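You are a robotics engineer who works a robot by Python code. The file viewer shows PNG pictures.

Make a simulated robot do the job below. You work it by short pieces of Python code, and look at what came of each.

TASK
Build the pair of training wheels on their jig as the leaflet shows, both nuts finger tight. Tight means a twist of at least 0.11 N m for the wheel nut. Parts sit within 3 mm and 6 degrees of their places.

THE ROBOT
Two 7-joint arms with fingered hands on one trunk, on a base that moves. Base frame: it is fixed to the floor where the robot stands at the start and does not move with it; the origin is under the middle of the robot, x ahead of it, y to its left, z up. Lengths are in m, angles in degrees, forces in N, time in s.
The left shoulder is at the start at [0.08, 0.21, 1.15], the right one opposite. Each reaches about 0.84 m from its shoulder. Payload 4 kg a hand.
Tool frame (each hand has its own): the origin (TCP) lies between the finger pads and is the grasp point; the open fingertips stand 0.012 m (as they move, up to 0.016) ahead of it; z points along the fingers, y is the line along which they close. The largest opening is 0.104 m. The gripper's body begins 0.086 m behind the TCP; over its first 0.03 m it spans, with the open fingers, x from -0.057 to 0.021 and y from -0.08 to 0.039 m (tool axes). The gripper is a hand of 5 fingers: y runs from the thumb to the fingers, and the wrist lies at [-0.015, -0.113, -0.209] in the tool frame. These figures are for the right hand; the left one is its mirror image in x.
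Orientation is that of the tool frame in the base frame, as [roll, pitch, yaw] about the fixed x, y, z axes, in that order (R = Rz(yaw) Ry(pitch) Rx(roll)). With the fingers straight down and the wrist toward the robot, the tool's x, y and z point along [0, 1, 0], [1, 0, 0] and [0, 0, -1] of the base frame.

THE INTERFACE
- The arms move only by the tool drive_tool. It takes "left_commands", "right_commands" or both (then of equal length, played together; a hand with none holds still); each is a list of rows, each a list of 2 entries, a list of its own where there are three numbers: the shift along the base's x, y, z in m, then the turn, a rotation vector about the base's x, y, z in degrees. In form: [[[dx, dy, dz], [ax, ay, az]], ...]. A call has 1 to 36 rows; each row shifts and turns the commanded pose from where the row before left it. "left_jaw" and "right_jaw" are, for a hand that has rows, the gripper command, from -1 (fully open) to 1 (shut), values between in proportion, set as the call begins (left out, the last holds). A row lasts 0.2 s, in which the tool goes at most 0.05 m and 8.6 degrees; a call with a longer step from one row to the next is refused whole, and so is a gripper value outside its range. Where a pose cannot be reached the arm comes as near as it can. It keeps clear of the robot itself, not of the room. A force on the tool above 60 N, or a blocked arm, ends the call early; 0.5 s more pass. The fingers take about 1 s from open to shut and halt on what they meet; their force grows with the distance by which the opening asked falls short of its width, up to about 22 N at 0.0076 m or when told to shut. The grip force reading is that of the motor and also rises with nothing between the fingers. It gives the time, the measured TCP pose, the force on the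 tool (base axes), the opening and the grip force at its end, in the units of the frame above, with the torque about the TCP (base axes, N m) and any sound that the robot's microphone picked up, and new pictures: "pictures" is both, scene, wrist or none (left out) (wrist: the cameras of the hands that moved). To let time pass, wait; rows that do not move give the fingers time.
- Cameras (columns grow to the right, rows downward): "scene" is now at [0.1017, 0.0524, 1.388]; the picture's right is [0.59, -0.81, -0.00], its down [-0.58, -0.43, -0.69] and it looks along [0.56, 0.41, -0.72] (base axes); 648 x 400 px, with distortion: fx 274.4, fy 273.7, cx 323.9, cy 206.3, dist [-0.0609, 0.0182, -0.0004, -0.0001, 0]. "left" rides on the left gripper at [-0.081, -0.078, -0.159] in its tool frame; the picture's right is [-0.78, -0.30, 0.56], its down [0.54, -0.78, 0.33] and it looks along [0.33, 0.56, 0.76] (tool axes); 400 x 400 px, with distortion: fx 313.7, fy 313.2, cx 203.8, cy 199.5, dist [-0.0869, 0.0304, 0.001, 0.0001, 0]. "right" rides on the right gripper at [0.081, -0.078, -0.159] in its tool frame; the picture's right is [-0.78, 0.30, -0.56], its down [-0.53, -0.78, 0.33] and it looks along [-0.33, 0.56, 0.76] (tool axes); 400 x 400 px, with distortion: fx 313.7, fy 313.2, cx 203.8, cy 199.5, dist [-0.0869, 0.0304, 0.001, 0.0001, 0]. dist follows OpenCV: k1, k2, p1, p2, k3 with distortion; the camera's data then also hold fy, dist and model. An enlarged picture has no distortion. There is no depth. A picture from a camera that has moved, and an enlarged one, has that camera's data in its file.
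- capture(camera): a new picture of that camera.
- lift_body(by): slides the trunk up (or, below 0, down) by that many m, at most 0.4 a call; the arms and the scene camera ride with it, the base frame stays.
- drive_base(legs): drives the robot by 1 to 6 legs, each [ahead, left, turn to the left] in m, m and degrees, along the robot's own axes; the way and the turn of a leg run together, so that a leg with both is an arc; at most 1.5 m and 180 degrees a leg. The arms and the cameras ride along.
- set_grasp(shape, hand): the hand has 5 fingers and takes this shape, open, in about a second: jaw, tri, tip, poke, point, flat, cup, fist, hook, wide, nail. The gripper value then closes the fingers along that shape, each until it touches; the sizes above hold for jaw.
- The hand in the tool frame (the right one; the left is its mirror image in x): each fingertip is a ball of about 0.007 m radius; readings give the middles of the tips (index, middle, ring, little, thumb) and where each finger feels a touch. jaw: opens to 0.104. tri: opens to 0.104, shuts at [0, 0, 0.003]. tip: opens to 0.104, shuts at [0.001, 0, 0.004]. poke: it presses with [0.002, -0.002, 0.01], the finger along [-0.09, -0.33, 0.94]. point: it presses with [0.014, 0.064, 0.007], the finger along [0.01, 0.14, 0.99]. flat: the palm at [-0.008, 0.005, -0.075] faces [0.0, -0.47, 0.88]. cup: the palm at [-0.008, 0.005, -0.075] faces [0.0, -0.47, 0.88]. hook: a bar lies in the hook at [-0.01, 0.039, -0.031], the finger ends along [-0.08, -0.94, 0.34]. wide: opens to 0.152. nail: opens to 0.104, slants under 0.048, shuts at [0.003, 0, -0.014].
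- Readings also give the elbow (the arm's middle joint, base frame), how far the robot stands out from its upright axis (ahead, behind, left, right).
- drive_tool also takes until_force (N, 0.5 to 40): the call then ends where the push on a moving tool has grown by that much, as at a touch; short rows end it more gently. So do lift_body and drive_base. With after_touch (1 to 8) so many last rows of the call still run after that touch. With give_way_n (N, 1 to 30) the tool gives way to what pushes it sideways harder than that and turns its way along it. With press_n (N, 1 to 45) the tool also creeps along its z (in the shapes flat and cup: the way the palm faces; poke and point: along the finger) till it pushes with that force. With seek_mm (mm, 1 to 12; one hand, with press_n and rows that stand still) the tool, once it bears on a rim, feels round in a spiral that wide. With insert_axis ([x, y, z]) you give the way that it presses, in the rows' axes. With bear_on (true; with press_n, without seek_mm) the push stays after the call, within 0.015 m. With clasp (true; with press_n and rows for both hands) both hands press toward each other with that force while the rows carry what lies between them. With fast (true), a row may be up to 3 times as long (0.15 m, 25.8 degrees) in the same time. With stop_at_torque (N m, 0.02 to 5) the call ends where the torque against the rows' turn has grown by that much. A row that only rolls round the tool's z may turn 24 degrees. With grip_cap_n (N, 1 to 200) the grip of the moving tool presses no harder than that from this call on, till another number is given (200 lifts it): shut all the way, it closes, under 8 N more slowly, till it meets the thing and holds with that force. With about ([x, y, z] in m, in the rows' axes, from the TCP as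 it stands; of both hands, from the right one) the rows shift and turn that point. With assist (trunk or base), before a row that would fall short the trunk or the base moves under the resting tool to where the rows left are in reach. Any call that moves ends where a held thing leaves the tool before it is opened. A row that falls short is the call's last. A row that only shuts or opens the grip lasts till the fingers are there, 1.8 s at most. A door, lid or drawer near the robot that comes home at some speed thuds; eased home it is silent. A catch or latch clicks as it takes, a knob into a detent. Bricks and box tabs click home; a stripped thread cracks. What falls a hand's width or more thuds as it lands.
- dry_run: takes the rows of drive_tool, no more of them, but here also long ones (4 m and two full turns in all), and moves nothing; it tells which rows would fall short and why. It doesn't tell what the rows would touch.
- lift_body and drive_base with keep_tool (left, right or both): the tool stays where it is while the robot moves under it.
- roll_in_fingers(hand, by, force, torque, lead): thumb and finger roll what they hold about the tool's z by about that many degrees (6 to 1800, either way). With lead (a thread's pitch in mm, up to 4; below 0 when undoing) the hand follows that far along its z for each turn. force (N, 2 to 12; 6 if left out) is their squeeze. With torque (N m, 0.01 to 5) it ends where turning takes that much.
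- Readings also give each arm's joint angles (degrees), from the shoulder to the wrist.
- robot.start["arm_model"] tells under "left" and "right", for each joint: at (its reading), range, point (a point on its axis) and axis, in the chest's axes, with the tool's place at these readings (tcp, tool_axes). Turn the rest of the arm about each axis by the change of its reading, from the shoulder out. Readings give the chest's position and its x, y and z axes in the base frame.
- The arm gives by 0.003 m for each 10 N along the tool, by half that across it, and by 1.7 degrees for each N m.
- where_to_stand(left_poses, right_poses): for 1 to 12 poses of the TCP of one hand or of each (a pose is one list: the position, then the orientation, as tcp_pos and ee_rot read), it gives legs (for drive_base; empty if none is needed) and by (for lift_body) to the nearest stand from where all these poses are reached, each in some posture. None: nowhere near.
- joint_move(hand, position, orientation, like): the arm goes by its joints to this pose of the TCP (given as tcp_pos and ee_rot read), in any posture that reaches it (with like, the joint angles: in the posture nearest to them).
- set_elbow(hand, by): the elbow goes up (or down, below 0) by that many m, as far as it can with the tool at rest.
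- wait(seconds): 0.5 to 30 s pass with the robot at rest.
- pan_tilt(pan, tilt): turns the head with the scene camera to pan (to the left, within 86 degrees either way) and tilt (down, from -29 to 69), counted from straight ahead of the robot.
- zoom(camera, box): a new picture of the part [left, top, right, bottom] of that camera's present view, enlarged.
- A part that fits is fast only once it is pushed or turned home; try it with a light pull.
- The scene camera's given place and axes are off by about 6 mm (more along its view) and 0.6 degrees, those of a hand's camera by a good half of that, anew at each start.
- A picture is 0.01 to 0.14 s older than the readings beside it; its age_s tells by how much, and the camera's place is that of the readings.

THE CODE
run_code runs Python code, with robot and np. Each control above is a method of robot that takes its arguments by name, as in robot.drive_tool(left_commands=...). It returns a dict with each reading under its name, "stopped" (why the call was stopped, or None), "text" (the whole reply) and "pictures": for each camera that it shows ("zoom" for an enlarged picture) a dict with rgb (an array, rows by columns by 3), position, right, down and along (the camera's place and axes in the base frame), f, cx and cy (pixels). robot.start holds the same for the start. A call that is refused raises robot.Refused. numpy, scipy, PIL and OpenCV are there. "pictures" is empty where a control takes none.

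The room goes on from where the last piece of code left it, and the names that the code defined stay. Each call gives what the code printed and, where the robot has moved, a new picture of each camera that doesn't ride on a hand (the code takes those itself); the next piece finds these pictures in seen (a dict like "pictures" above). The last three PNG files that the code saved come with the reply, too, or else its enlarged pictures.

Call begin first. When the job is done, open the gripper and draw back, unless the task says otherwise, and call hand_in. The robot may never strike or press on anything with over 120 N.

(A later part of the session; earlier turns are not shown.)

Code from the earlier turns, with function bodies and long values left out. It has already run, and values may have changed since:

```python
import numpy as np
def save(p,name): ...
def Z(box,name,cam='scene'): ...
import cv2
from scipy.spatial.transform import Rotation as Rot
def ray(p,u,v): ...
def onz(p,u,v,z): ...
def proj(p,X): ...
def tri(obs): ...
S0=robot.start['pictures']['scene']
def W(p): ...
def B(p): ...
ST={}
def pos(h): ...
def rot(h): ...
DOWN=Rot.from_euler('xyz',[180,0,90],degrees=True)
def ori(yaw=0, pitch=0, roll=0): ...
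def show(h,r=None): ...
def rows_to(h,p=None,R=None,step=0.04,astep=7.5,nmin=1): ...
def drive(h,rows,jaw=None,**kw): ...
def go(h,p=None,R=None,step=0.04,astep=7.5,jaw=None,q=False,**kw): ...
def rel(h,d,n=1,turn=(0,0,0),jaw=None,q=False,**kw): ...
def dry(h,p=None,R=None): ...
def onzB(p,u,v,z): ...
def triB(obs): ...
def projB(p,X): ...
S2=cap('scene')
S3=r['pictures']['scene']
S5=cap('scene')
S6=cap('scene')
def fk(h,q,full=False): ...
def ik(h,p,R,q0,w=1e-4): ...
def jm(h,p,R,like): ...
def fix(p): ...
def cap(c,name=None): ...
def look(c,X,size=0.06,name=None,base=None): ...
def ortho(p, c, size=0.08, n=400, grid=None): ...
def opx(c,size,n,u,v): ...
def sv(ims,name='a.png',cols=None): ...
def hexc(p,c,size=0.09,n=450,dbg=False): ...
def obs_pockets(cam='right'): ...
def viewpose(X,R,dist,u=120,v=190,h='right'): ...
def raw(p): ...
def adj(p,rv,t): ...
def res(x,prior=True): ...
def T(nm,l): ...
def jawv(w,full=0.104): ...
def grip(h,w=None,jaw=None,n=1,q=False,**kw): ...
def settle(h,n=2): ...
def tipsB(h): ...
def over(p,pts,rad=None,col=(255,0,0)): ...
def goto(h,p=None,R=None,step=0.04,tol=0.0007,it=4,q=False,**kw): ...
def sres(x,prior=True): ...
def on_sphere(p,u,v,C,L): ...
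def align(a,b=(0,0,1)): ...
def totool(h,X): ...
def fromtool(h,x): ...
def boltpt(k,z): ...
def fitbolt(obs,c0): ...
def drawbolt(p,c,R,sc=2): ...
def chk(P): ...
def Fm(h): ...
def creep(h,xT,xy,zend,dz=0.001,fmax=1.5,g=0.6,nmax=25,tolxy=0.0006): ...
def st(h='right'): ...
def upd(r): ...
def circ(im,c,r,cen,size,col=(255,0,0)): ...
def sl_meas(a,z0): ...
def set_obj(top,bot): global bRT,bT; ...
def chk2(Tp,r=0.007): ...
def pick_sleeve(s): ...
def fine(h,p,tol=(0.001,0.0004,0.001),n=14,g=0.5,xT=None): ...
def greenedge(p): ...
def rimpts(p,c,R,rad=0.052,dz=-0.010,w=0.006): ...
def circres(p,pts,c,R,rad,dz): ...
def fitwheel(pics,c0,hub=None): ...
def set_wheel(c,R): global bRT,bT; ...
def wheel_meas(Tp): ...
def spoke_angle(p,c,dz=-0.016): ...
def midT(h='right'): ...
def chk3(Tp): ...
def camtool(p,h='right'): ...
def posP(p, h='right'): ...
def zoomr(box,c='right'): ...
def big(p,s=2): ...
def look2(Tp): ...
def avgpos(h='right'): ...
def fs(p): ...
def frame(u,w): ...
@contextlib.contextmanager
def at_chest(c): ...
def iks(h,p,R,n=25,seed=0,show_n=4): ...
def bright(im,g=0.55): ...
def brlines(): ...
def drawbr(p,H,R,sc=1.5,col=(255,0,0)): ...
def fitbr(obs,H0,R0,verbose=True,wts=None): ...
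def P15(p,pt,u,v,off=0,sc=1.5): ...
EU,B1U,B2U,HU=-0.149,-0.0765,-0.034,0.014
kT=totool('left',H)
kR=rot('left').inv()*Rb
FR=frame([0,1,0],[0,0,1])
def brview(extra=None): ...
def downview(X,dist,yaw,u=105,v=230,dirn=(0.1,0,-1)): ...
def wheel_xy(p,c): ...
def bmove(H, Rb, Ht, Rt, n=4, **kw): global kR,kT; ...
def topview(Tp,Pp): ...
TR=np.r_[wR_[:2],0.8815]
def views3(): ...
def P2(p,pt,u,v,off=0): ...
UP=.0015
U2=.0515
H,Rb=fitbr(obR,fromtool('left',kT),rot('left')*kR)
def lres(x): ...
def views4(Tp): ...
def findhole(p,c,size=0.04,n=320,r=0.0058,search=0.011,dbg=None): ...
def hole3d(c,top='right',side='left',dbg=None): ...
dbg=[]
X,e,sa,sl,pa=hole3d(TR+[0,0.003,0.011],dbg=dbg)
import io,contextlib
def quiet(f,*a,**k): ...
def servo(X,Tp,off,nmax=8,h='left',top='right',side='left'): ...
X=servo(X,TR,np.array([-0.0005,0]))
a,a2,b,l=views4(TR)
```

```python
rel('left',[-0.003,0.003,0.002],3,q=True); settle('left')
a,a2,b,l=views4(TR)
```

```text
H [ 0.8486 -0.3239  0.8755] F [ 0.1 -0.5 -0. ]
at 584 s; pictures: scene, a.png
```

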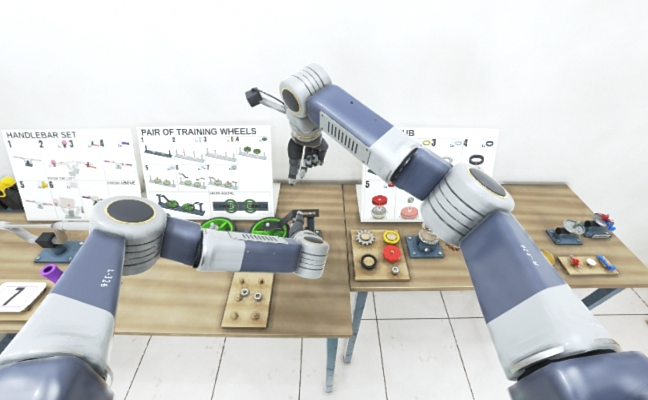

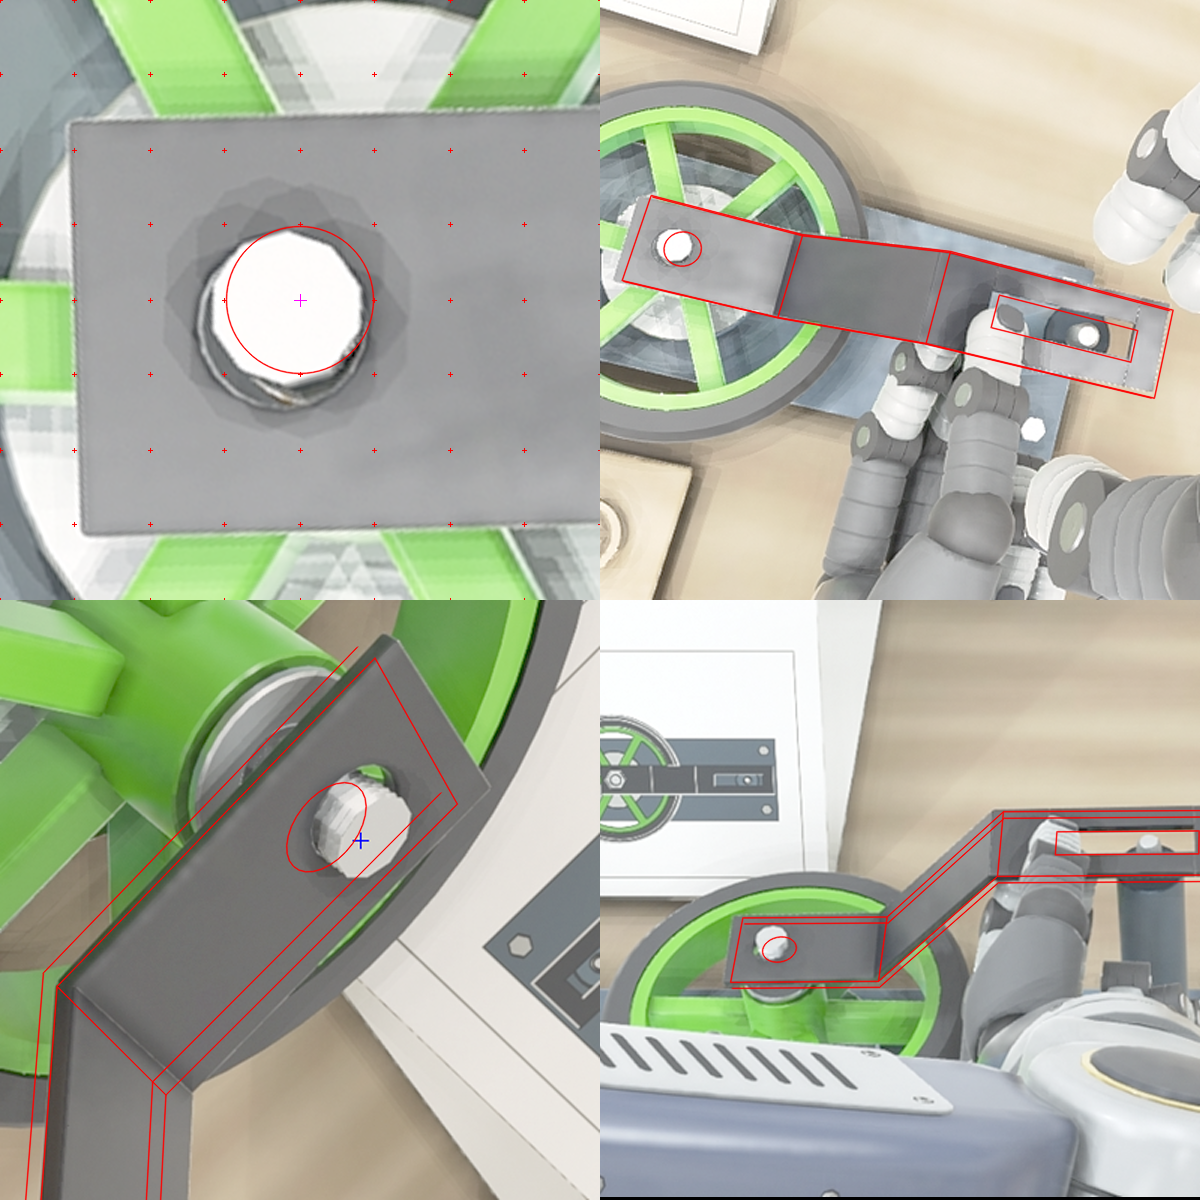

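```python
r=rel('left',[-0.0003,-0.0005,-0.011],7,until_force=2.5); settle('left')
a,a2,b,l=views4(TR); print(ST.get('left_touch'))
```

```text
left t 585.9 pos [ 0.8385 -0.4176  0.9152] rpy [-88.6  77.6  91.2] F [0.8 0.2 0.3] M [-0.07  0.01  0.02] open 0.0018 gf 10.2 stop stopped in row 7 (left hand): the force on the tool changed by as much as was asked; the commanded pose now lies on the row's line, as far along as the tool got
    ['left_touch: [[-0.0098, 0.0025, 0.0028], [0.0082, -0.0014, 0.0039], -, -, [0.0018, -0.003, 0.0025]]', "left joints allow a turn about the tool's z of: [110.0, -20.0]", "stopped in row 7 (left hand): the force on the tool changed by as much as was asked; the commanded pose now lies on the row's line, as far along as the tool got"]
H [ 0.8482 -0.3234  0.866 ] F [-0.2  0.3  0.4]
[[-0.0094, 0.0015, 0.0038], [0.0082, -0.0027, 0.004], None, None, [0.0026, -0.0032, 0.0032]]
at 586 s; pictures: scene, a.png
```

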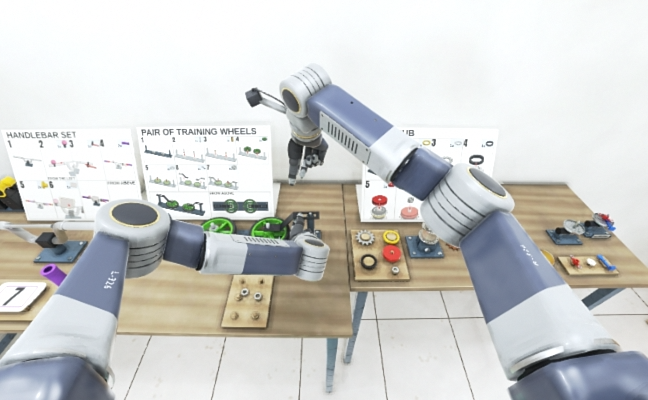

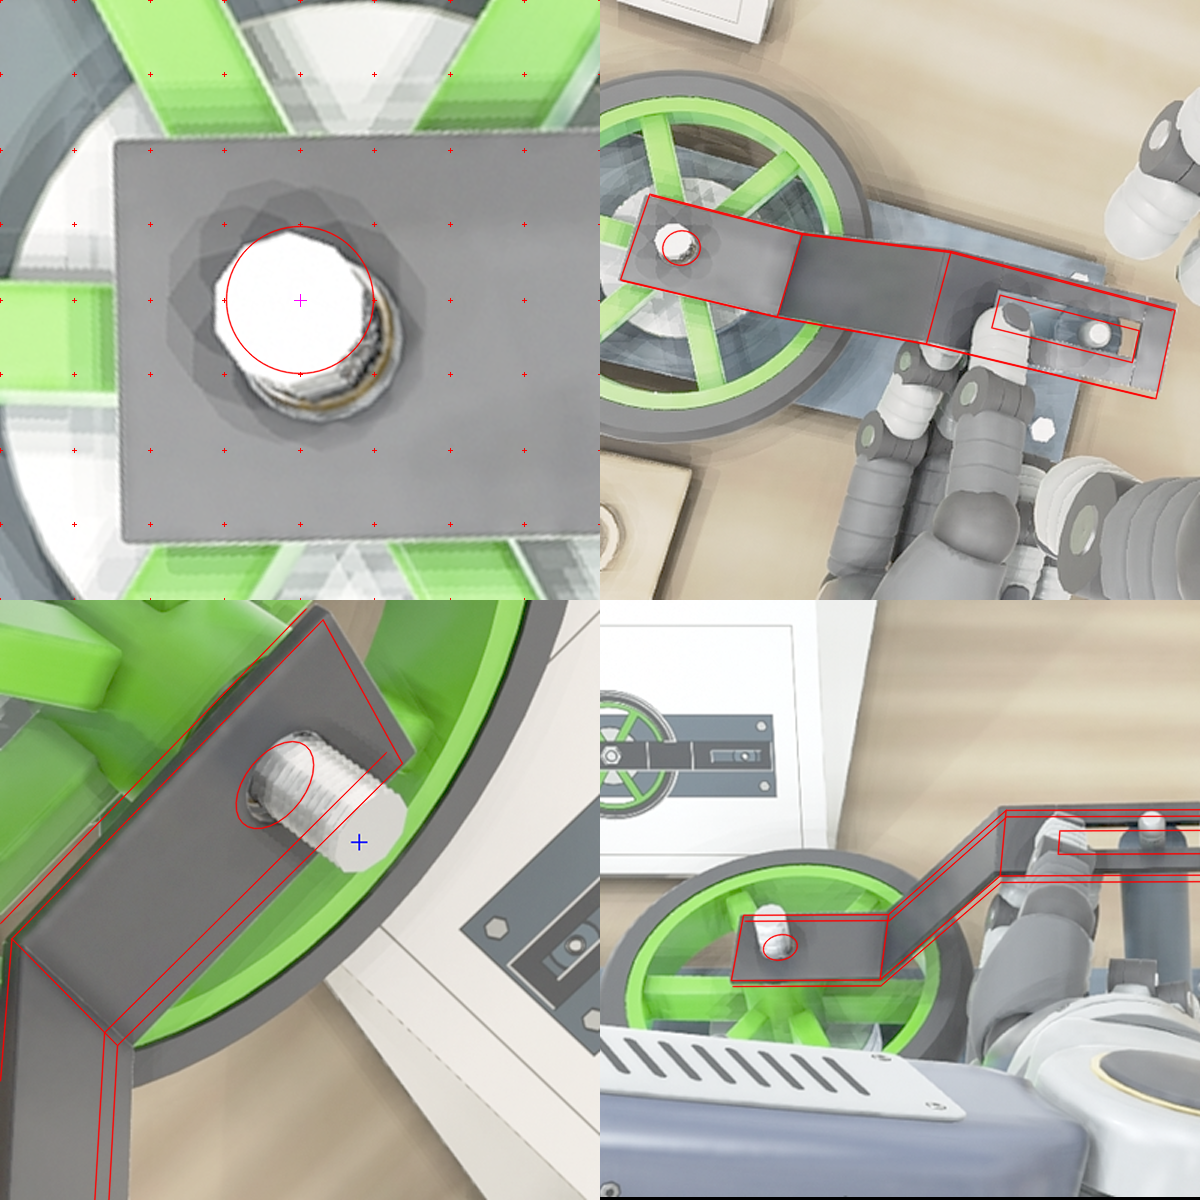

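```python
grip('left',0.028,n=2,q=True); st('left')
r=rel('left',[-0.08,0,0.0],8,until_force=3); 
go('left',pos('left')+[-0.03,0.05,0.12],step=0.03,q=True); settle('left')
c=np.array([0.849,-0.39,0.89]); H=np.r_[TR[:2],0.8655]
a2=look('right',c,0.2); b=look('scene',c,0.13); sv([drawbr(a2,H,FR),drawbr(b,H,FR)]); print(ST['left_joint angles'])
```

```text
[ 0.8388 -0.4175  0.9138] F [ 0.4 -0.   0.1] touch None
left t 592.4 pos [ 0.7591 -0.4165  0.9152] rpy [-89.1  77.4  90.8] F [ 0.1  0.6 -0.7] M [ 0.04  0.03 -0.03] open 0.0284 gf 0.1 stop None
    ["left joints allow a turn about the tool's z of: [100.0, -20.0]"]
[23.7, 91.6, -114.4, 114.6, -151.8, 85.5, 99.3]
at 595 s; pictures: scene, a.png
```

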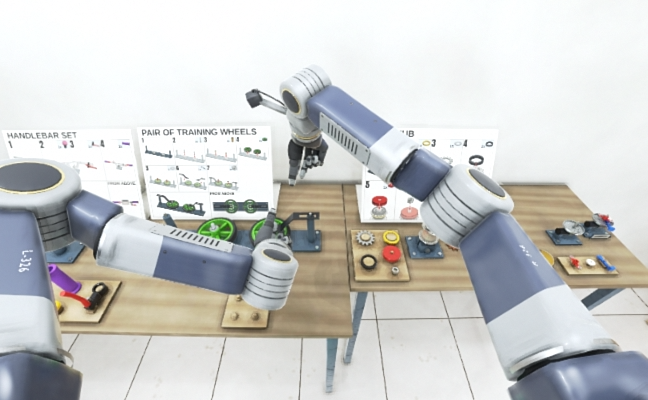

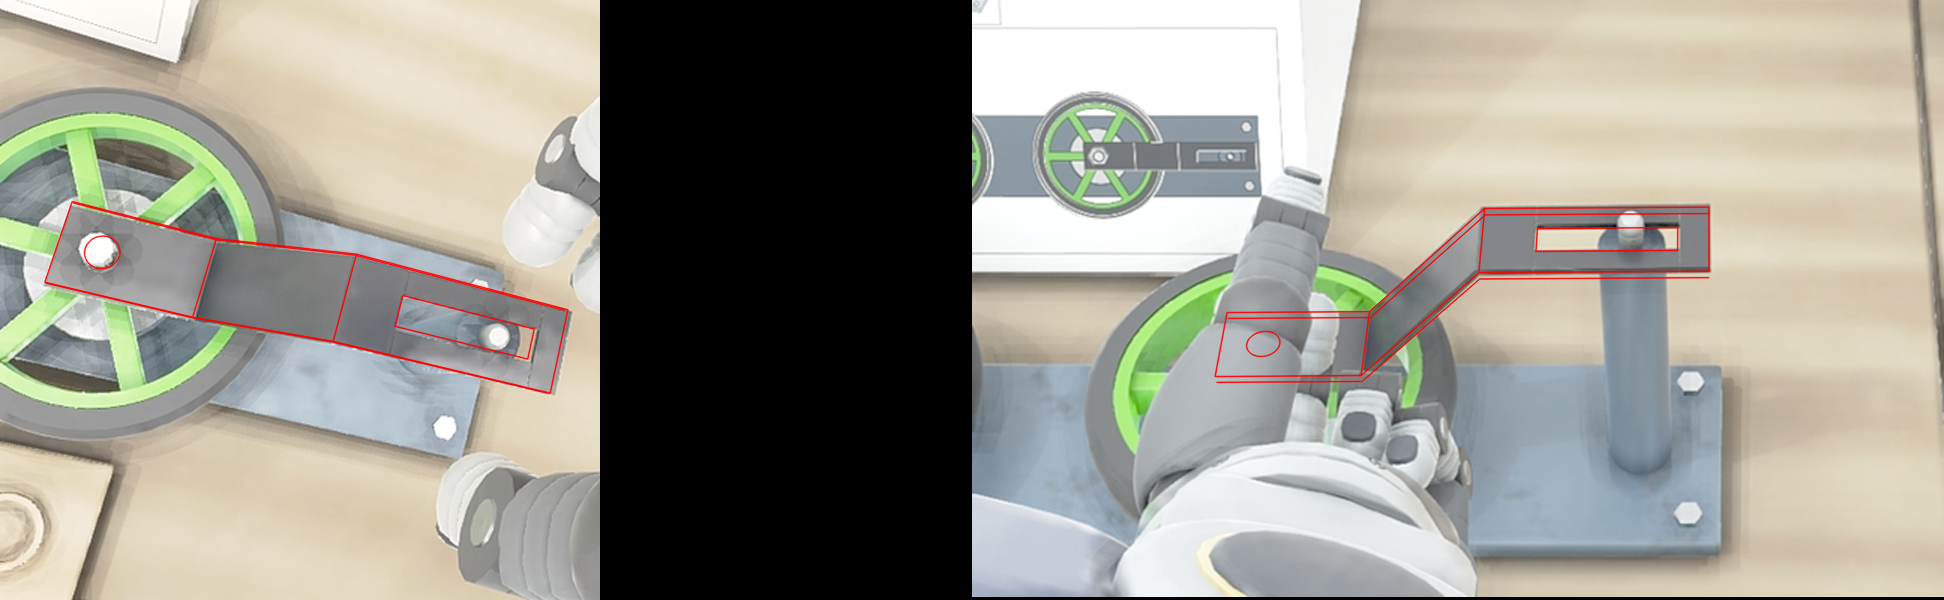

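```python
go('right',[0.72,-0.62,1.12],ori(0),step=0.03)
go('left',[0.74,-0.20,1.12],step=0.03)
q,e=ik('left',np.array([0.66,-0.16,1.13]),DOWN,[50,70,-70,115,45,-95,60]); print(np.round(q),e)
jm('left',[0.66,-0.16,1.13],DOWN,q)
print('wall corner',triB([(fs(S3),280,110),(fs(S0),110,20)]), 'floor-wall',onzB(fs(S5),48,360,0),onzB(fs(S5),85,295,0))
print('grip top',triB([(fs(S6),43,274),(fs(S2),27,247),(fs(S3),278,194),(fs(S0),205,165)]))
print('grip2 top',triB([(fs(S6),143,276),(fs(S2),126,248),(fs(S3),332,226),(fs(S0),289,174)]))
```

```text
right t 597.1 pos [ 0.7202 -0.622   1.121 ] rpy [ 0.2  0.  -0.2] F [-0.5  0.5  0.8] M [-0.01  0.05 -0.01] open 0.0354 gf 0.0 stop None
    ["right joints allow a turn about the tool's z of: [80.0, -150.0]"]
left t 599.0 pos [ 0.739  -0.1997  1.1223] rpy [-88.7  77.4  91. ] F [ 0.  -0.2  0.5] M [ 0.01 -0.   -0.01] open 0.0284 gf 0.1 stop None
    ["left joints allow a turn about the tool's z of: [0.0, -310.0]"]
[ 68.  75. -52. 110.  66. -98.  26.] 3.727864084279924e-05
left t 604.4 pos [ 0.6594 -0.1601  1.13  ] rpy [-0.1  0.3 -0. ] F [-0.7  0.4  0.8] M [-0.01  0.02  0.01] open 0.0284 gf 0.0 stop None
[67.2, 73.5, -50.6, 110.5, 65.1, -99.9, 26.0] [0.3769 0.0002 1.1367]
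wall corner (array([0.7637, 0.5781, 1.2053]), [0.0644, 0.0644]) floor-wall [ 0.6165  1.0225 -0.    ] [0.9479 1.0442 0.    ]
grip top (array([0.6814, 0.4547, 0.9066]), [0.0021, 0.0014, 0.0037, 0.0006])
grip2 top (array([0.6752, 0.1984, 0.9123]), [0.0011, 0.0027, 0.0035, 0.001])
at 604 s; pictures: scene
```

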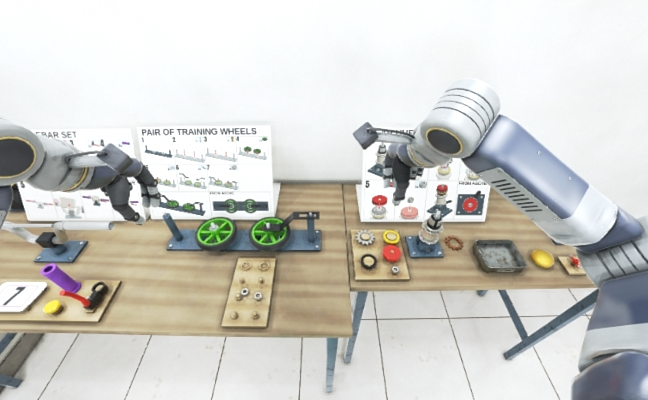

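```python
r=upd(robot.drive_base(legs=[[0.0,0.72,0]])); print(r['stopped'],B(ST['chest position']),ST['robot x, y, heading']); show('left')
B2=np.array([0.776,0.585,0.815])
go('left',[0.70,0.66,1.0],ori(0),step=0.03); settle('left')
l=look('left',B2,0.25); b=look('scene',B2,0.2); sv([big(dict(rgb=bright(l)),2),big(dict(rgb=bright(b)),1.7)])
```

```text
None [0.2061 0.2557 1.2361] [0.0711, 0.3128, 25.2]
left t 608.7 pos [0.6662 0.5667 1.1307] rpy [ 0.2  0.2 -0.8] F [-1.5  0.4 -0.5] M [-0.    0.02  0.  ] open 0.0284 gf 0.2 stop None
left t 610.8 pos [0.6977 0.66   1.001 ] rpy [-0.3  0.1  0.1] F [-0.4  0.3  0.2] M [-0.03 -0.02  0.  ] open 0.0284 gf 0.0 stop None
    ["left joints allow a turn about the tool's z of: [160.0, -170.0]"]
at 611 s; pictures: scene
```

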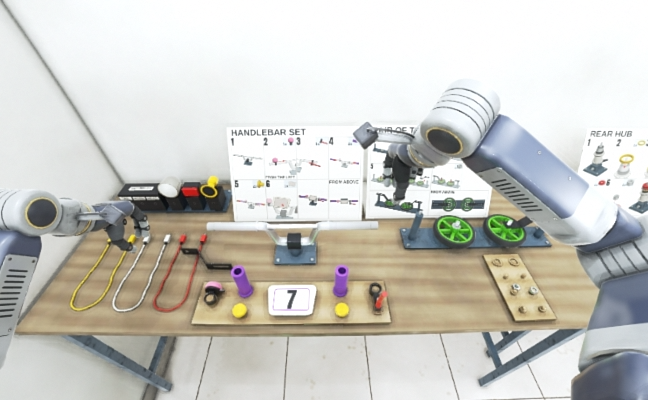

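```python
sv([big(dict(rgb=bright(l)),2)],'a.png'); sv([big(dict(rgb=bright(b)),2)],'b.png')
```

```text
at 611 s; pictures: a.png, b.png
```

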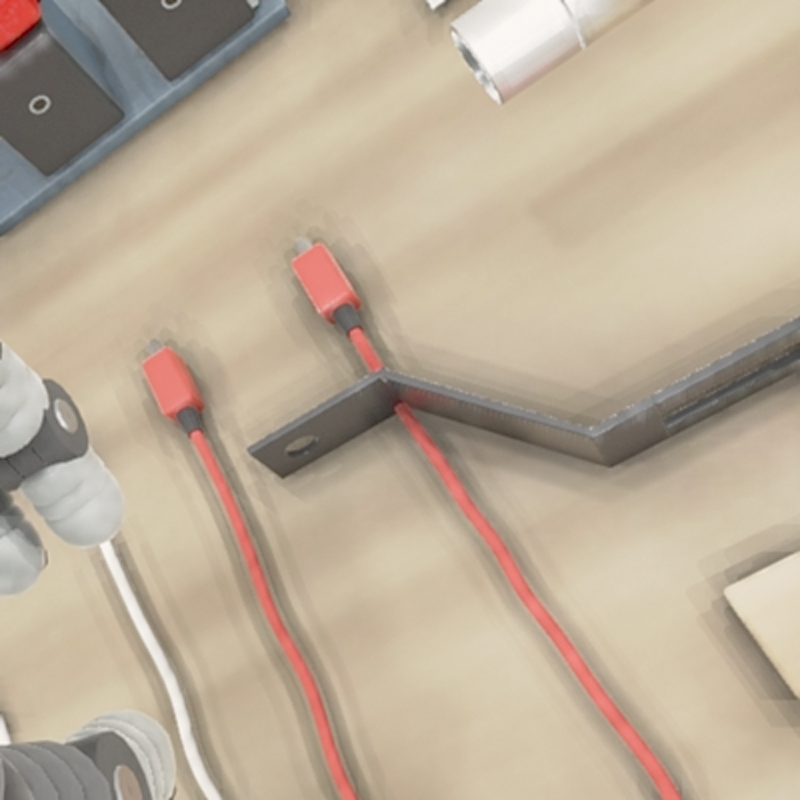

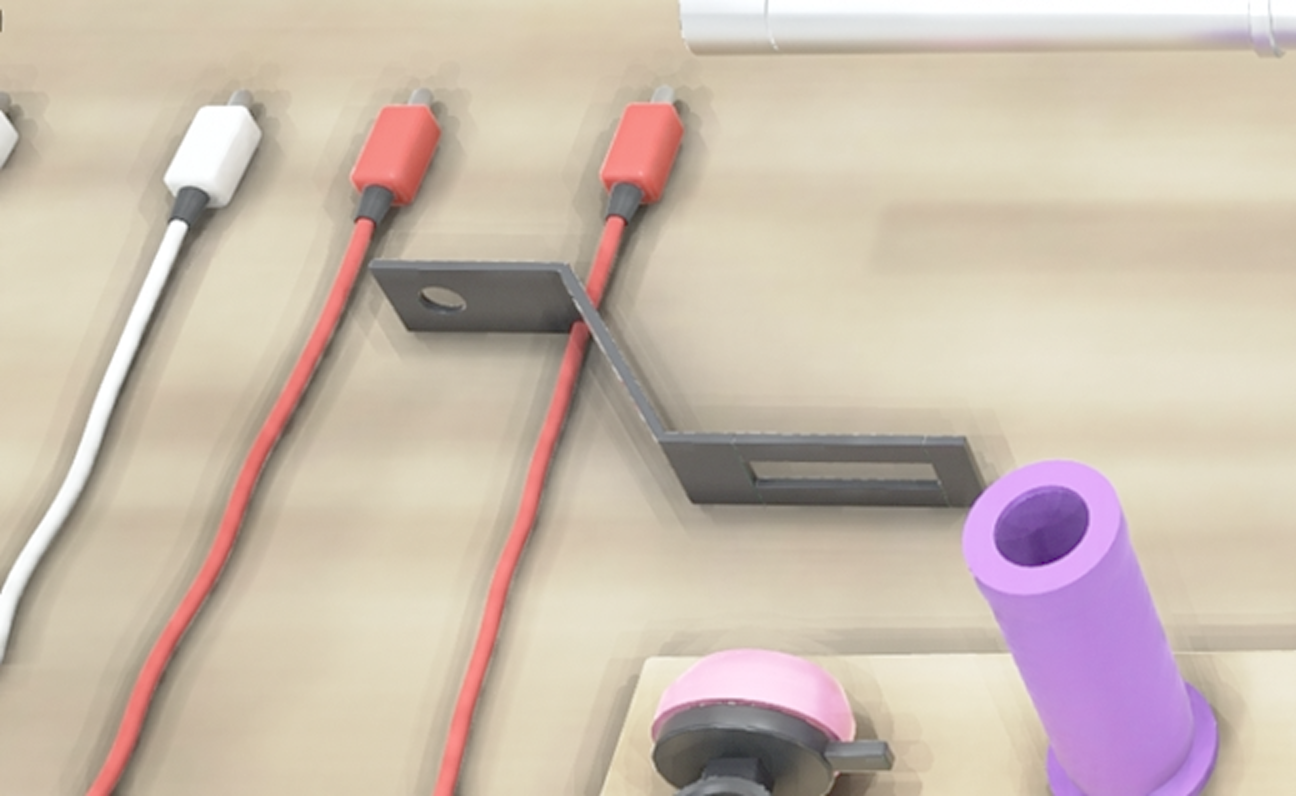

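```python
ob=[P2(b,[HU,UP,.014],371,265),P2(b,[HU,UP,-.014],408,331),P2(b,[B2U+.0007,UP,.014],564,268),P2(b,[B1U+.0007,U2,.014],661,438),P2(b,[B1U+.0007,U2,-.014],693,503),P2(b,[EU,U2,.014],967,441),P2(b,[0,UP,0],443,299),
    P2(l,[HU,UP,.014],250,453),P2(l,[HU,UP,-.014],282,477),P2(l,[B2U+.0007,UP,.014],383,379),P2(l,[B1U+.0007,U2,.014],596,436),P2(l,[B1U+.0007,U2,-.014],611,465),P2(l,[0,UP,0],302,445)]
H2,Rb2=fitbr(ob,[0.8,0.64,0.815],frame([0,1,0],[-1,0,0]))
print('bar end',triB([(b,685/2,20/2),(l,476/2,65/2)]))
for p,uv in ((b,(661,438)),(l,(596,436))): print(onzB(p,uv[0]/2,uv[1]/2,0.829))
print('grasp',H2+Rb2.apply([-0.0915,0.05,0.003]),'bell',onzB(b,755/2,690/2,0.85))
```

```text
res [-1.   1.5 -0.5  1.7 -2.   1.1 -0.4  1.2  0.1  1.3 -0.5  1.  -0.4  1.6 -1.  -1.8  0.  -0.7 -1.6 -2.7 -0.3 -2.   0.8 -0.9 -0.1 -1.6]
H [0.8022 0.6466 0.8202] u [ 0.0318  0.9995 -0.001 ] w [-0.9993  0.0318  0.0187]
bar end (array([0.7986, 0.5515, 0.9312]), [0.0, 0.0])
[0.7541 0.5752 0.829 ]
[0.7489 0.5731 0.829 ]
grasp [0.7494 0.5568 0.8242] bell [0.6747 0.526  0.85  ]
at 611 s; pictures: none, as the robot has not moved
```

```python
S9=cap('scene'); e1=look('scene',[0.81,0.55,0.92],0.08); e2=look('left',[0.81,0.55,0.92],0.08)
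print(triB([(fs(S6),32,229),(S9,207,226)]), triB([(fs(S6),200,230),(S9,379,226)]), triB([(fs(S6),32,229),(S9,207,226),(l,476/2,65/2)]))
print(triB([(P2_ if False else fs(S6),*projB(fs(S6),onzB(fs(P2z),256,193,0.829))[0]),(b,661/2,438/2)]) if 'P2z' in globals() else '')
sv([e1,e2])
```

```text
(array([0.8038, 0.5529, 0.9315]), [0.0002, 0.0002]) (array([0.8014, 0.0944, 0.9268]), [0.0017, 0.0017]) (array([0.8015, 0.5516, 0.932 ]), [0.0013, 0.0016, 0.0028])
at 611 s; pictures: a.png
```

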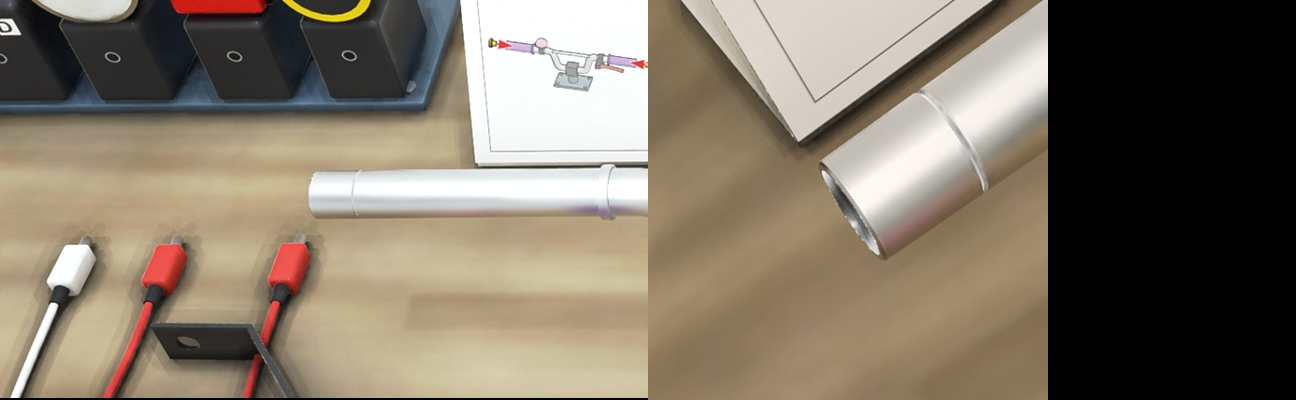

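```python
grip('left',0.03,n=1,q=True)
R=ori(1.5,-10); g=np.array([0.7515,0.559,0.820])
go('left',[0.715,0.58,0.93],R,step=0.02,q=True)
r=go('left',[0.735,0.562,0.862],R,step=0.008,until_force=3); settle('left'); print(ST['left_joint angles'])
l=look('left',g+[0,0,0.015],0.13); b=look('scene',g+[0,0,0.05],0.17)
sv([over(dict(l,rgb=drawbr(l,H2,Rb2,1)),tipsB('left')[[0,1,4]],0.007,(0,0,255)),over(b,tipsB('left')[[0,1,4]],0.007,(0,0,255))],'a.png'); sv([big(dict(rgb=bright(l)),2)],'b.png')
```

```text
left t 617.3 pos [0.7323 0.5651 0.861 ] rpy [  0.1 -10.1   1.6] F [-0.4 -0.4  0.1] M [-0.05 -0.01  0.01] open 0.0302 gf 0.1 stop None
    ["left joints allow a turn about the tool's z of: [180.0, -120.0]"]
[79.9, 29.0, -79.3, 96.9, 23.5, -54.3, 7.4]
at 618 s; pictures: scene, a.png, b.png
```

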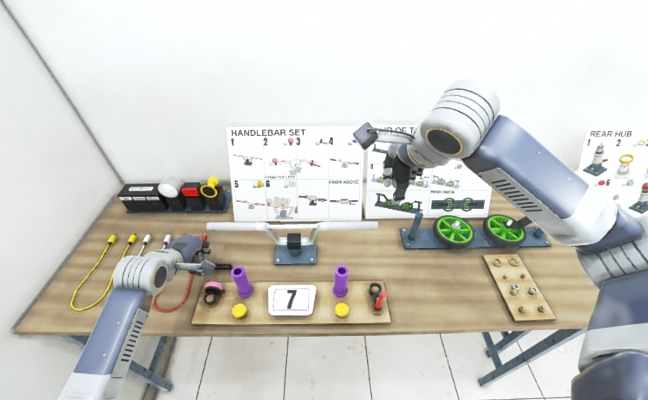

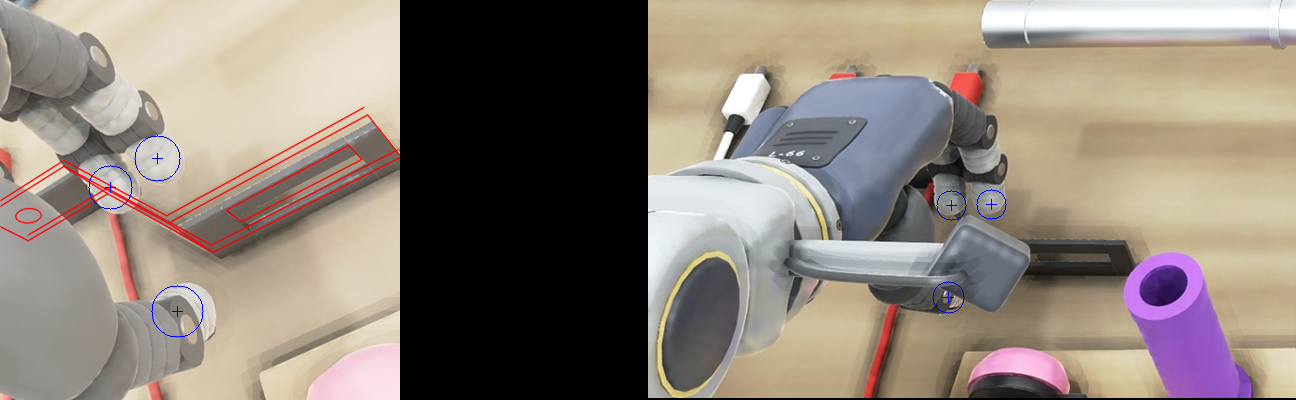

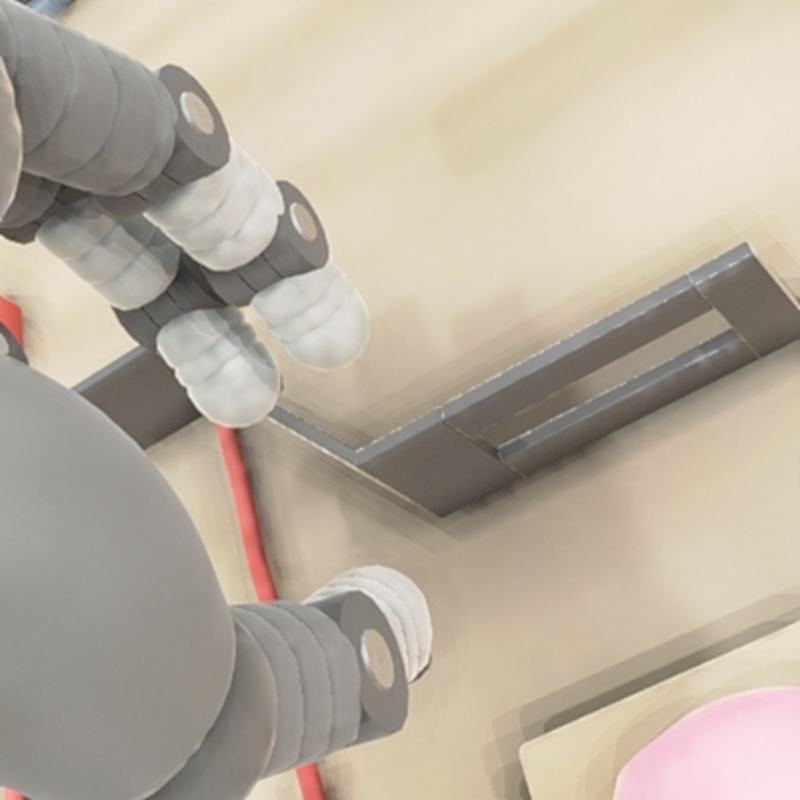

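```python
b1=onzB(l,357/2-4,459/2-3,0.829); en=onzB(l,750/2-4,249/2-3,0.829); print(b1,en,np.linalg.norm(b1-en), 'cam z offset',posP(l,'left')-pos('left'))
u_=(b1-en)/np.linalg.norm(b1-en); g=b1-u_*0.0155; g[2]=0.8205; g[0]-=0.0005; print(g,np.degrees(np.arctan2(-u_[0],u_[1])))
P=avgpos('left'); r=rel('left',np.r_[g[:2]-[0.003,0],0.843]-P,5,until_force=2.5)
if not r['stopped']:
    r=rel('left',[0.003,0,-0.0225],7,until_force=2.5)
print(avgpos('left'),ST.get('left_touch'))
l=look('left',g+[0,0,0.005],0.10); b=look('scene',g+[0,0,0.05],0.17); sv([bright(l),b])
```

```text
[0.7504 0.5729 0.829 ] [0.7479 0.5    0.829 ] 0.07298536418414761 cam z offset [ 0.0007 -0.0006  0.    ]
[0.7494 0.5574 0.8205] -1.9434711578833601
left t 619.8 pos [0.7496 0.5563 0.8436] rpy [ -0.  -10.    1.5] F [-0.   0.2  0.6] M [-0.05 -0.02  0.01] open 0.0302 gf 0.0 stop None
    ["left joints allow a turn about the tool's z of: [180.0, -180.0]"]
left t 621.7 pos [0.7508 0.5565 0.8213] rpy [ -0.  -10.    1.6] F [-0.6 -0.6  0.1] M [-0.03  0.03 -0.02] open 0.0302 gf 0.0 stop None
    ["left joints allow a turn about the tool's z of: [170.0, -180.0]"]
[0.7508 0.5568 0.8214] None
at 622 s; pictures: scene, a.png
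```

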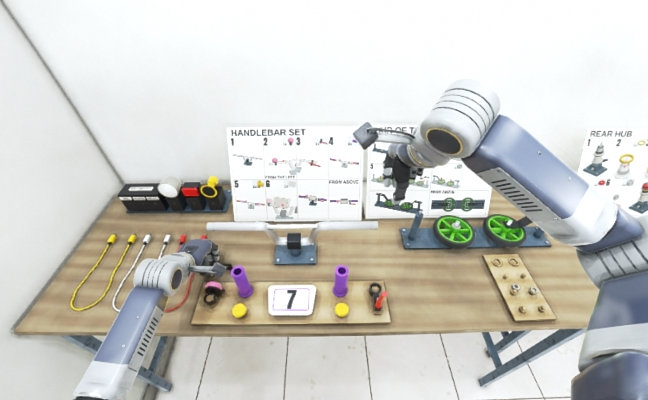

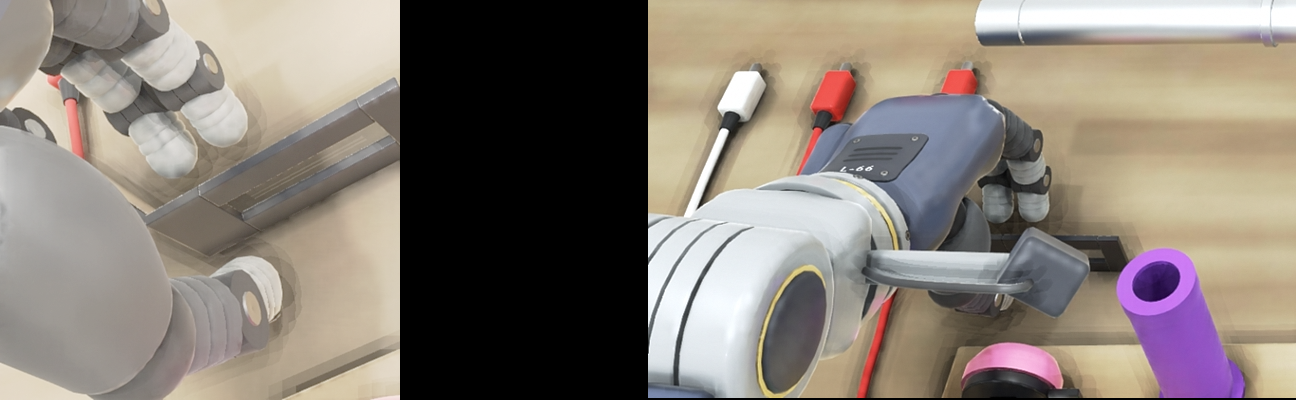

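```python
def seg(p0,R0,p1,R1,step=0.04,astep=8.0,rv=None):
    dp=np.array(p1)-np.array(p0); dr=(R1*R0.inv()).as_rotvec(degrees=True) if rv is None else np.array(rv)
    n=max(1,int(np.ceil(max(np.linalg.norm(dp)/step,np.linalg.norm(dr)/astep)))); return [[list(map(float,W(dp/n))),list(map(float,W(dr/n)))]]*n
FL=frame([0,-1,0],[0,0,1]); G_L2=Rot.from_matrix(np.array([[1,0,0],[0,-1,0],[0,0,-1.]]).T)
R0=rot('left'); p0=pos('left'); Rf=Rot.from_euler('y',-5,degrees=True)*FL*G_L2
rv=(Rf*R0.inv()).as_rotvec(degrees=True); 
if rv[0]<0: rv=rv/np.linalg.norm(rv)*(np.linalg.norm(rv)-360)
print(rv)
pA=p0+[-0.003,0,0.03]; pB=p0+[-0.02,0.035,0.09]; pC=np.array([0.72,0.58,1.03]); pD=np.array([0.80,0.52,1.06])
rowsA=seg(p0,R0,pA,R0,0.008)+seg(pA,R0,pB,R0,0.02)+seg(pB,R0,pC,R0,0.035); rowsB=seg(pC,R0,pD,Rf,rv=rv)
print(len(rowsA),len(rowsB)); print(robot.dry_run(left_commands=rowsA+rowsB)['text'])
q=ST['left_joint angles']
for t in np.linspace(0,1,7):
    q,e=ik('left',pC+(pD-pC)*t,Rot.from_rotvec(rv*t,degrees=True)*R0,q); print(np.round(q),round(e,3),np.round(fk('left',q,True)[2][3],2))
```

```text
[ 143.6627    2.006  -110.0372]
12 23
every row is in reach
left fingertips at the last pose, as now bent (base frame): [[0.503, 0.823, 1.038], [0.511, 0.807, 1.038], [0.461, 0.765, 1.062], [0.46, 0.753, 1.062], [0.503, 0.812, 1.083]]
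[ 71.  52. -63. 109.  41. -78.  18.] 0.0 [0.34 0.69 1.04]
[ 67.  60. -71. 110.  38. -76.   2.] 0.0 [0.37 0.71 1.08]
[ 64.  68. -80. 111.  34. -73. -14.] 0.0 [0.39 0.72 1.12]
[ 62.  75. -89. 112.  30. -68. -30.] 0.0 [0.4  0.73 1.16]
[ 61.  83. -99. 112.  26. -61. -46.] 0.0 [0.42 0.73 1.2 ]
[  59.   92. -109.  112.   22.  -53.  -63.] 0.0 [0.42 0.73 1.25]
[  57.  102. -118.  110.   18.  -42.  -78.] 0.0 [0.43 0.72 1.31]
at 622 s; pictures: scene
```

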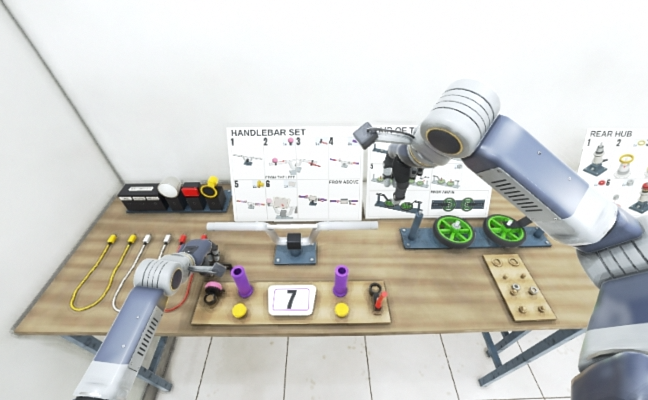

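```python
r=grip('left',jaw=1,grip_cap_n=14,n=2)
r=drive('left',rowsA[:4]); show('left',r)
l=cap('left'); b=look('scene',[0.76,0.58,0.83],0.25); sv([bright(l),b])
```

```text
left t 624.1 pos [0.7508 0.5564 0.8212] rpy [ -0.  -10.    1.6] F [-0.5 -0.5 -0.6] M [-0.01 -0.03  0.  ] open 0.0013 gf 14.2 stop None
    ['left_mean force: [0.02, 0.09, -0.15]', 'left_touch: [[-0.0074, 0.0012, 0.0011], [0.0102, 0.0029, 0.0016], -, -, [-0.0002, -0.0022, 0.0019]]', 'right_mean force: [0.08, 0.08, 0.03]', "left joints allow a turn about the tool's z of: [170.0, -180.0]"]
   tips [[-0.0078, 0.0041, 0.0039], [0.009, 0.0059, 0.0039], [0.0254, -0.0071, -0.0583], [0.0355, -0.0077, -0.0644], [0.0005, -0.0069, 0.0015]]
left t 625.3 pos [0.748  0.5556 0.8515] rpy [ -0.  -10.    1.6] F [ 0.6  0.1 -0.6] M [0.   0.01 0.04] open 0.001 gf 13.7 stop None
    ['left_touch: [[-0.0072, -0.0002, 0.0006], [0.01, 0.0018, 0.0025], -, -, [0.0002, -0.0021, 0.0027]]', "left joints allow a turn about the tool's z of: [180.0, -190.0]"]
at 625 s; pictures: scene, a.png
```

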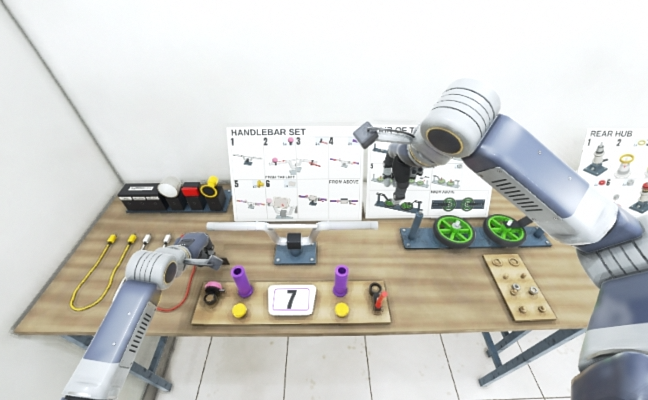

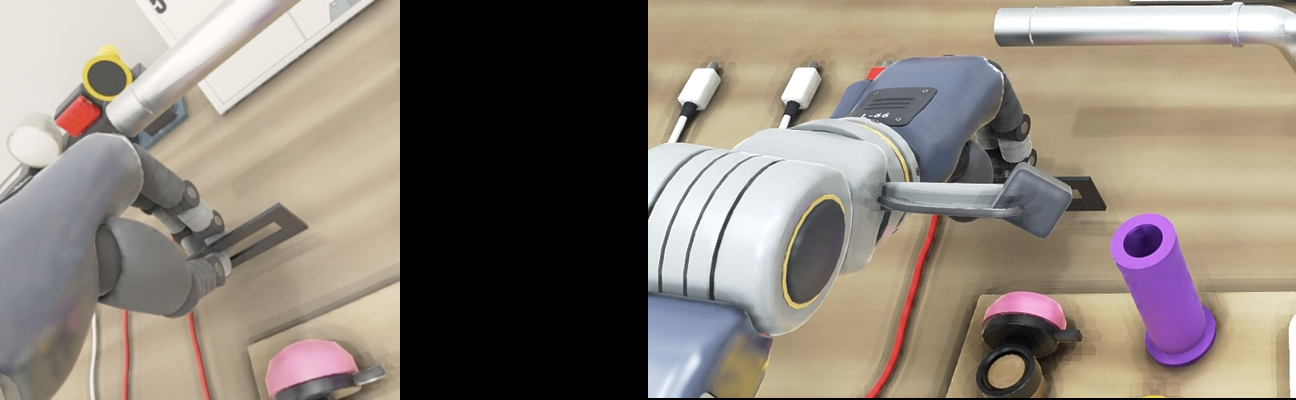

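```python
r=drive('left',rowsA[4:]); show('left',r)
if not r['stopped']:
    r=drive('left',rowsB); show('left',r); print(ST['left_joint angles'])
    grip('left',jaw=1,grip_cap_n=10,n=2)
kR=G_L2.inv(); kT=np.array([0.0915,0.05,0.003])
H=fromtool('left',kT); Rb=rot('left')*kR; c=H+Rb.apply([-0.07,0.025,0])
b=look('scene',c,0.16); sv([drawbr(b,H,Rb),bright(cap('left'))])
```

```text
left t 627.4 pos [0.7216 0.5802 1.03  ] rpy [ -0.  -10.    1.6] F [ 0.9  0.9 -0.5] M [0.02 0.01 0.01] open 0.0007 gf 13.8 stop None
    ['left_touch: [[-0.0089, -0.0001, -0.0015], [0.0098, 0.0015, 0.0028], -, -, [0.0012, -0.0019, 0.0026]]', "left joints allow a turn about the tool's z of: [190.0, -60.0]"]
left t 633.1 pos [0.8025 0.5185 1.0583] rpy [178.9  84.9  -1.3] F [ 0.1  0.3 -1. ] M [0.04 0.02 0.01] open 0.0008 gf 14.4 stop None
    ['left_touch: [[-0.0076, 0.0006, -0.0008], [0.0082, 0.0017, 0.0029], -, -, [0.001, -0.0017, 0.0012]]', "left joints allow a turn about the tool's z of: [0.0, -330.0]"]
[57.8, 98.7, -116.6, 110.4, 17.1, -44.0, -81.1]
left t 633.9 pos [0.8024 0.5191 1.0582] rpy [180.   84.8  -0.3] F [ 0.9  0.7 -0.8] M [0.04 0.01 0.01] open 0.0008 gf 10.3 stop None
    ['left_mean force: [-0.19, -0.05, -1.0]', 'left_touch: [[-0.0083, -0.0005, -0.0004], [0.0082, 0.0003, 0.004], -, -, [0.0002, -0.002, 0.0012]]', 'right_mean force: [0.18, 0.23, 0.03]', "left joints allow a turn about the tool's z of: [0.0, -330.0]"]
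   tips [[-0.0074, 0.0028, 0.0031], [0.0081, 0.006, 0.0029], [0.0248, -0.0048, -0.0656], [0.0369, -0.0056, -0.0701], [-0.0007, -0.0086, 0.0015]]
at 634 s; pictures: scene, a.png
```

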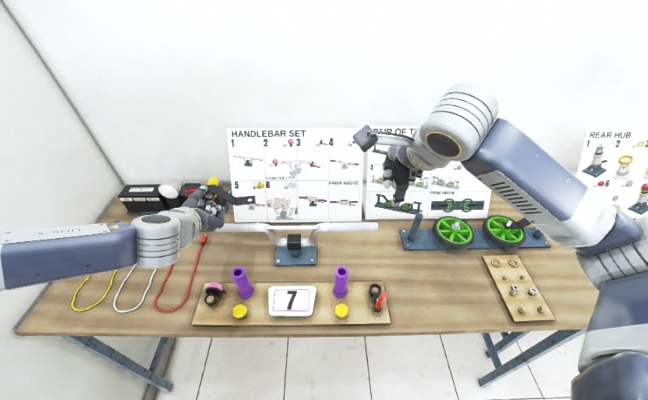

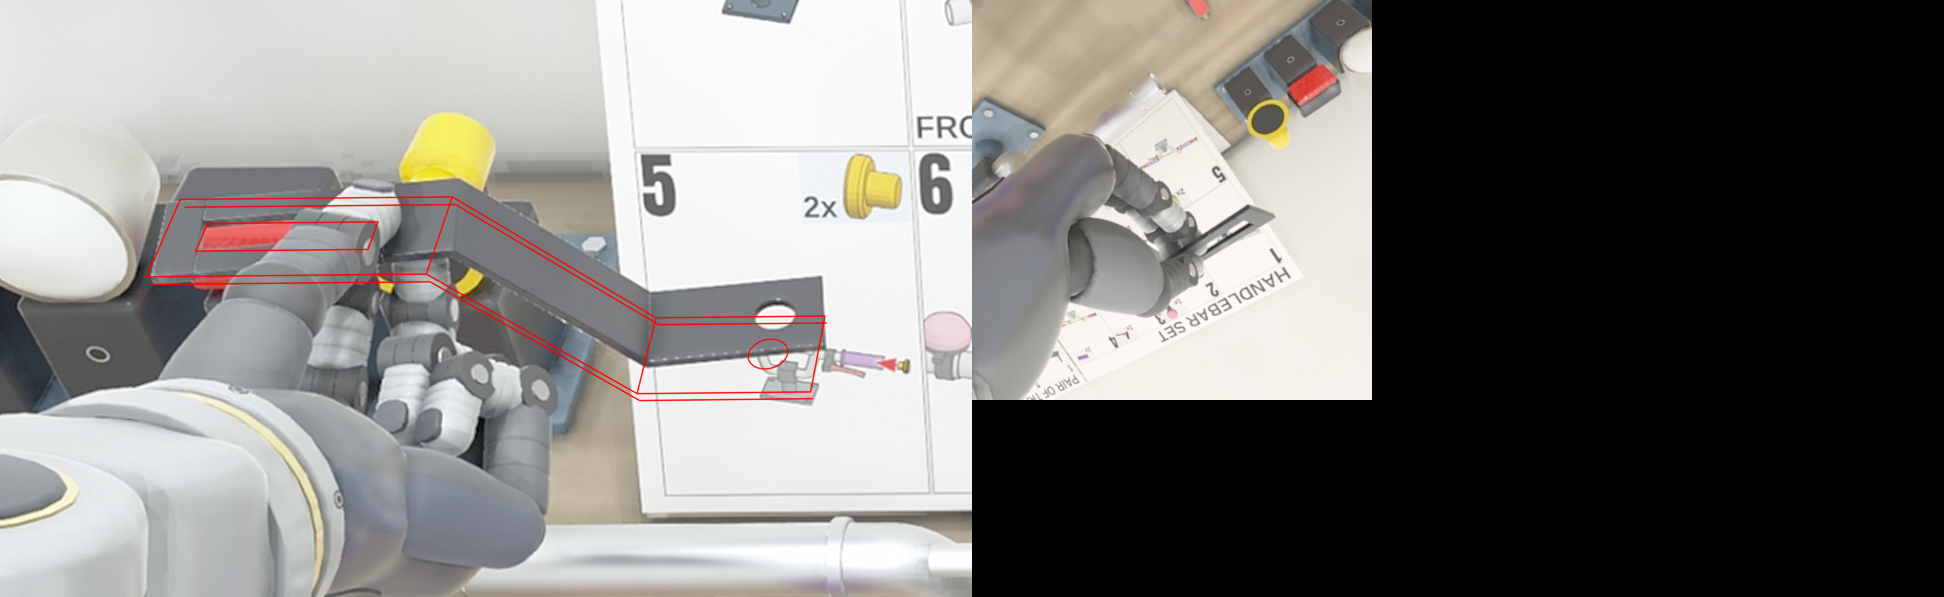

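```python
r=upd(robot.drive_base(legs=[[0.0,-0.47,0]])); print(r['stopped'],B(ST['chest position']),ST['robot x, y, heading']); st('left'); show('right')
PINL=np.array([0.851,-0.034,0.927])
go('left',[0.838,-0.067,0.99],step=0.02); 
p_,R=downview([0.850,-0.125,0.90],0.37,-15); q,e=ik('right',p_,R,ST['right_joint angles']); print(p_,np.round(q),e)
r=dry('right',p_,R)
```

```text
None [ 0.207  -0.2218  1.24  ] [0.2772, -0.1161, 25.6]
[0.7969 0.0514 1.0587] F [-0.3  0.4 -1.2] touch [[-0.0078, 0.0009, -0.0001], [0.0077, 0.0005, 0.0021], None, None, [-0.0001, -0.0017, 0.0005]]
right t 637.8 pos [ 0.7229 -0.3629  1.1213] rpy [0.1 0.1 0.4] F [-0.1 -0.6  0.4] M [ 0.01 -0.    0.02] open 0.0354 gf 0.0 stop None
left t 639.8 pos [ 0.836  -0.0685  0.9913] rpy [180.   84.7   1. ] F [ 0.  -0.4 -1.1] M [0.01 0.   0.  ] open 0.0016 gf 10.3 stop None
    ['left_touch: [[-0.0087, 0.0009, -0.0002], [0.0101, 0.0017, 0.0033], -, -, [0.0001, -0.0025, 0.0012]]', "left joints allow a turn about the tool's z of: [140.0, -350.0]"]
[ 0.8286 -0.1839  1.0832] [ -2.  87. -65.  48.  56. -89.  62.] 7.283061810420381e-05
every row is in reach
right fingertips at the last pose, as now bent (base frame): [[0.848, 0.203, 1.074], [0.851, 0.186, 1.072], [0.842, 0.158, 1.135], [0.845, 0.147, 1.139], [0.802, 0.184, 1.088]]
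at 640 s; pictures: scene
```

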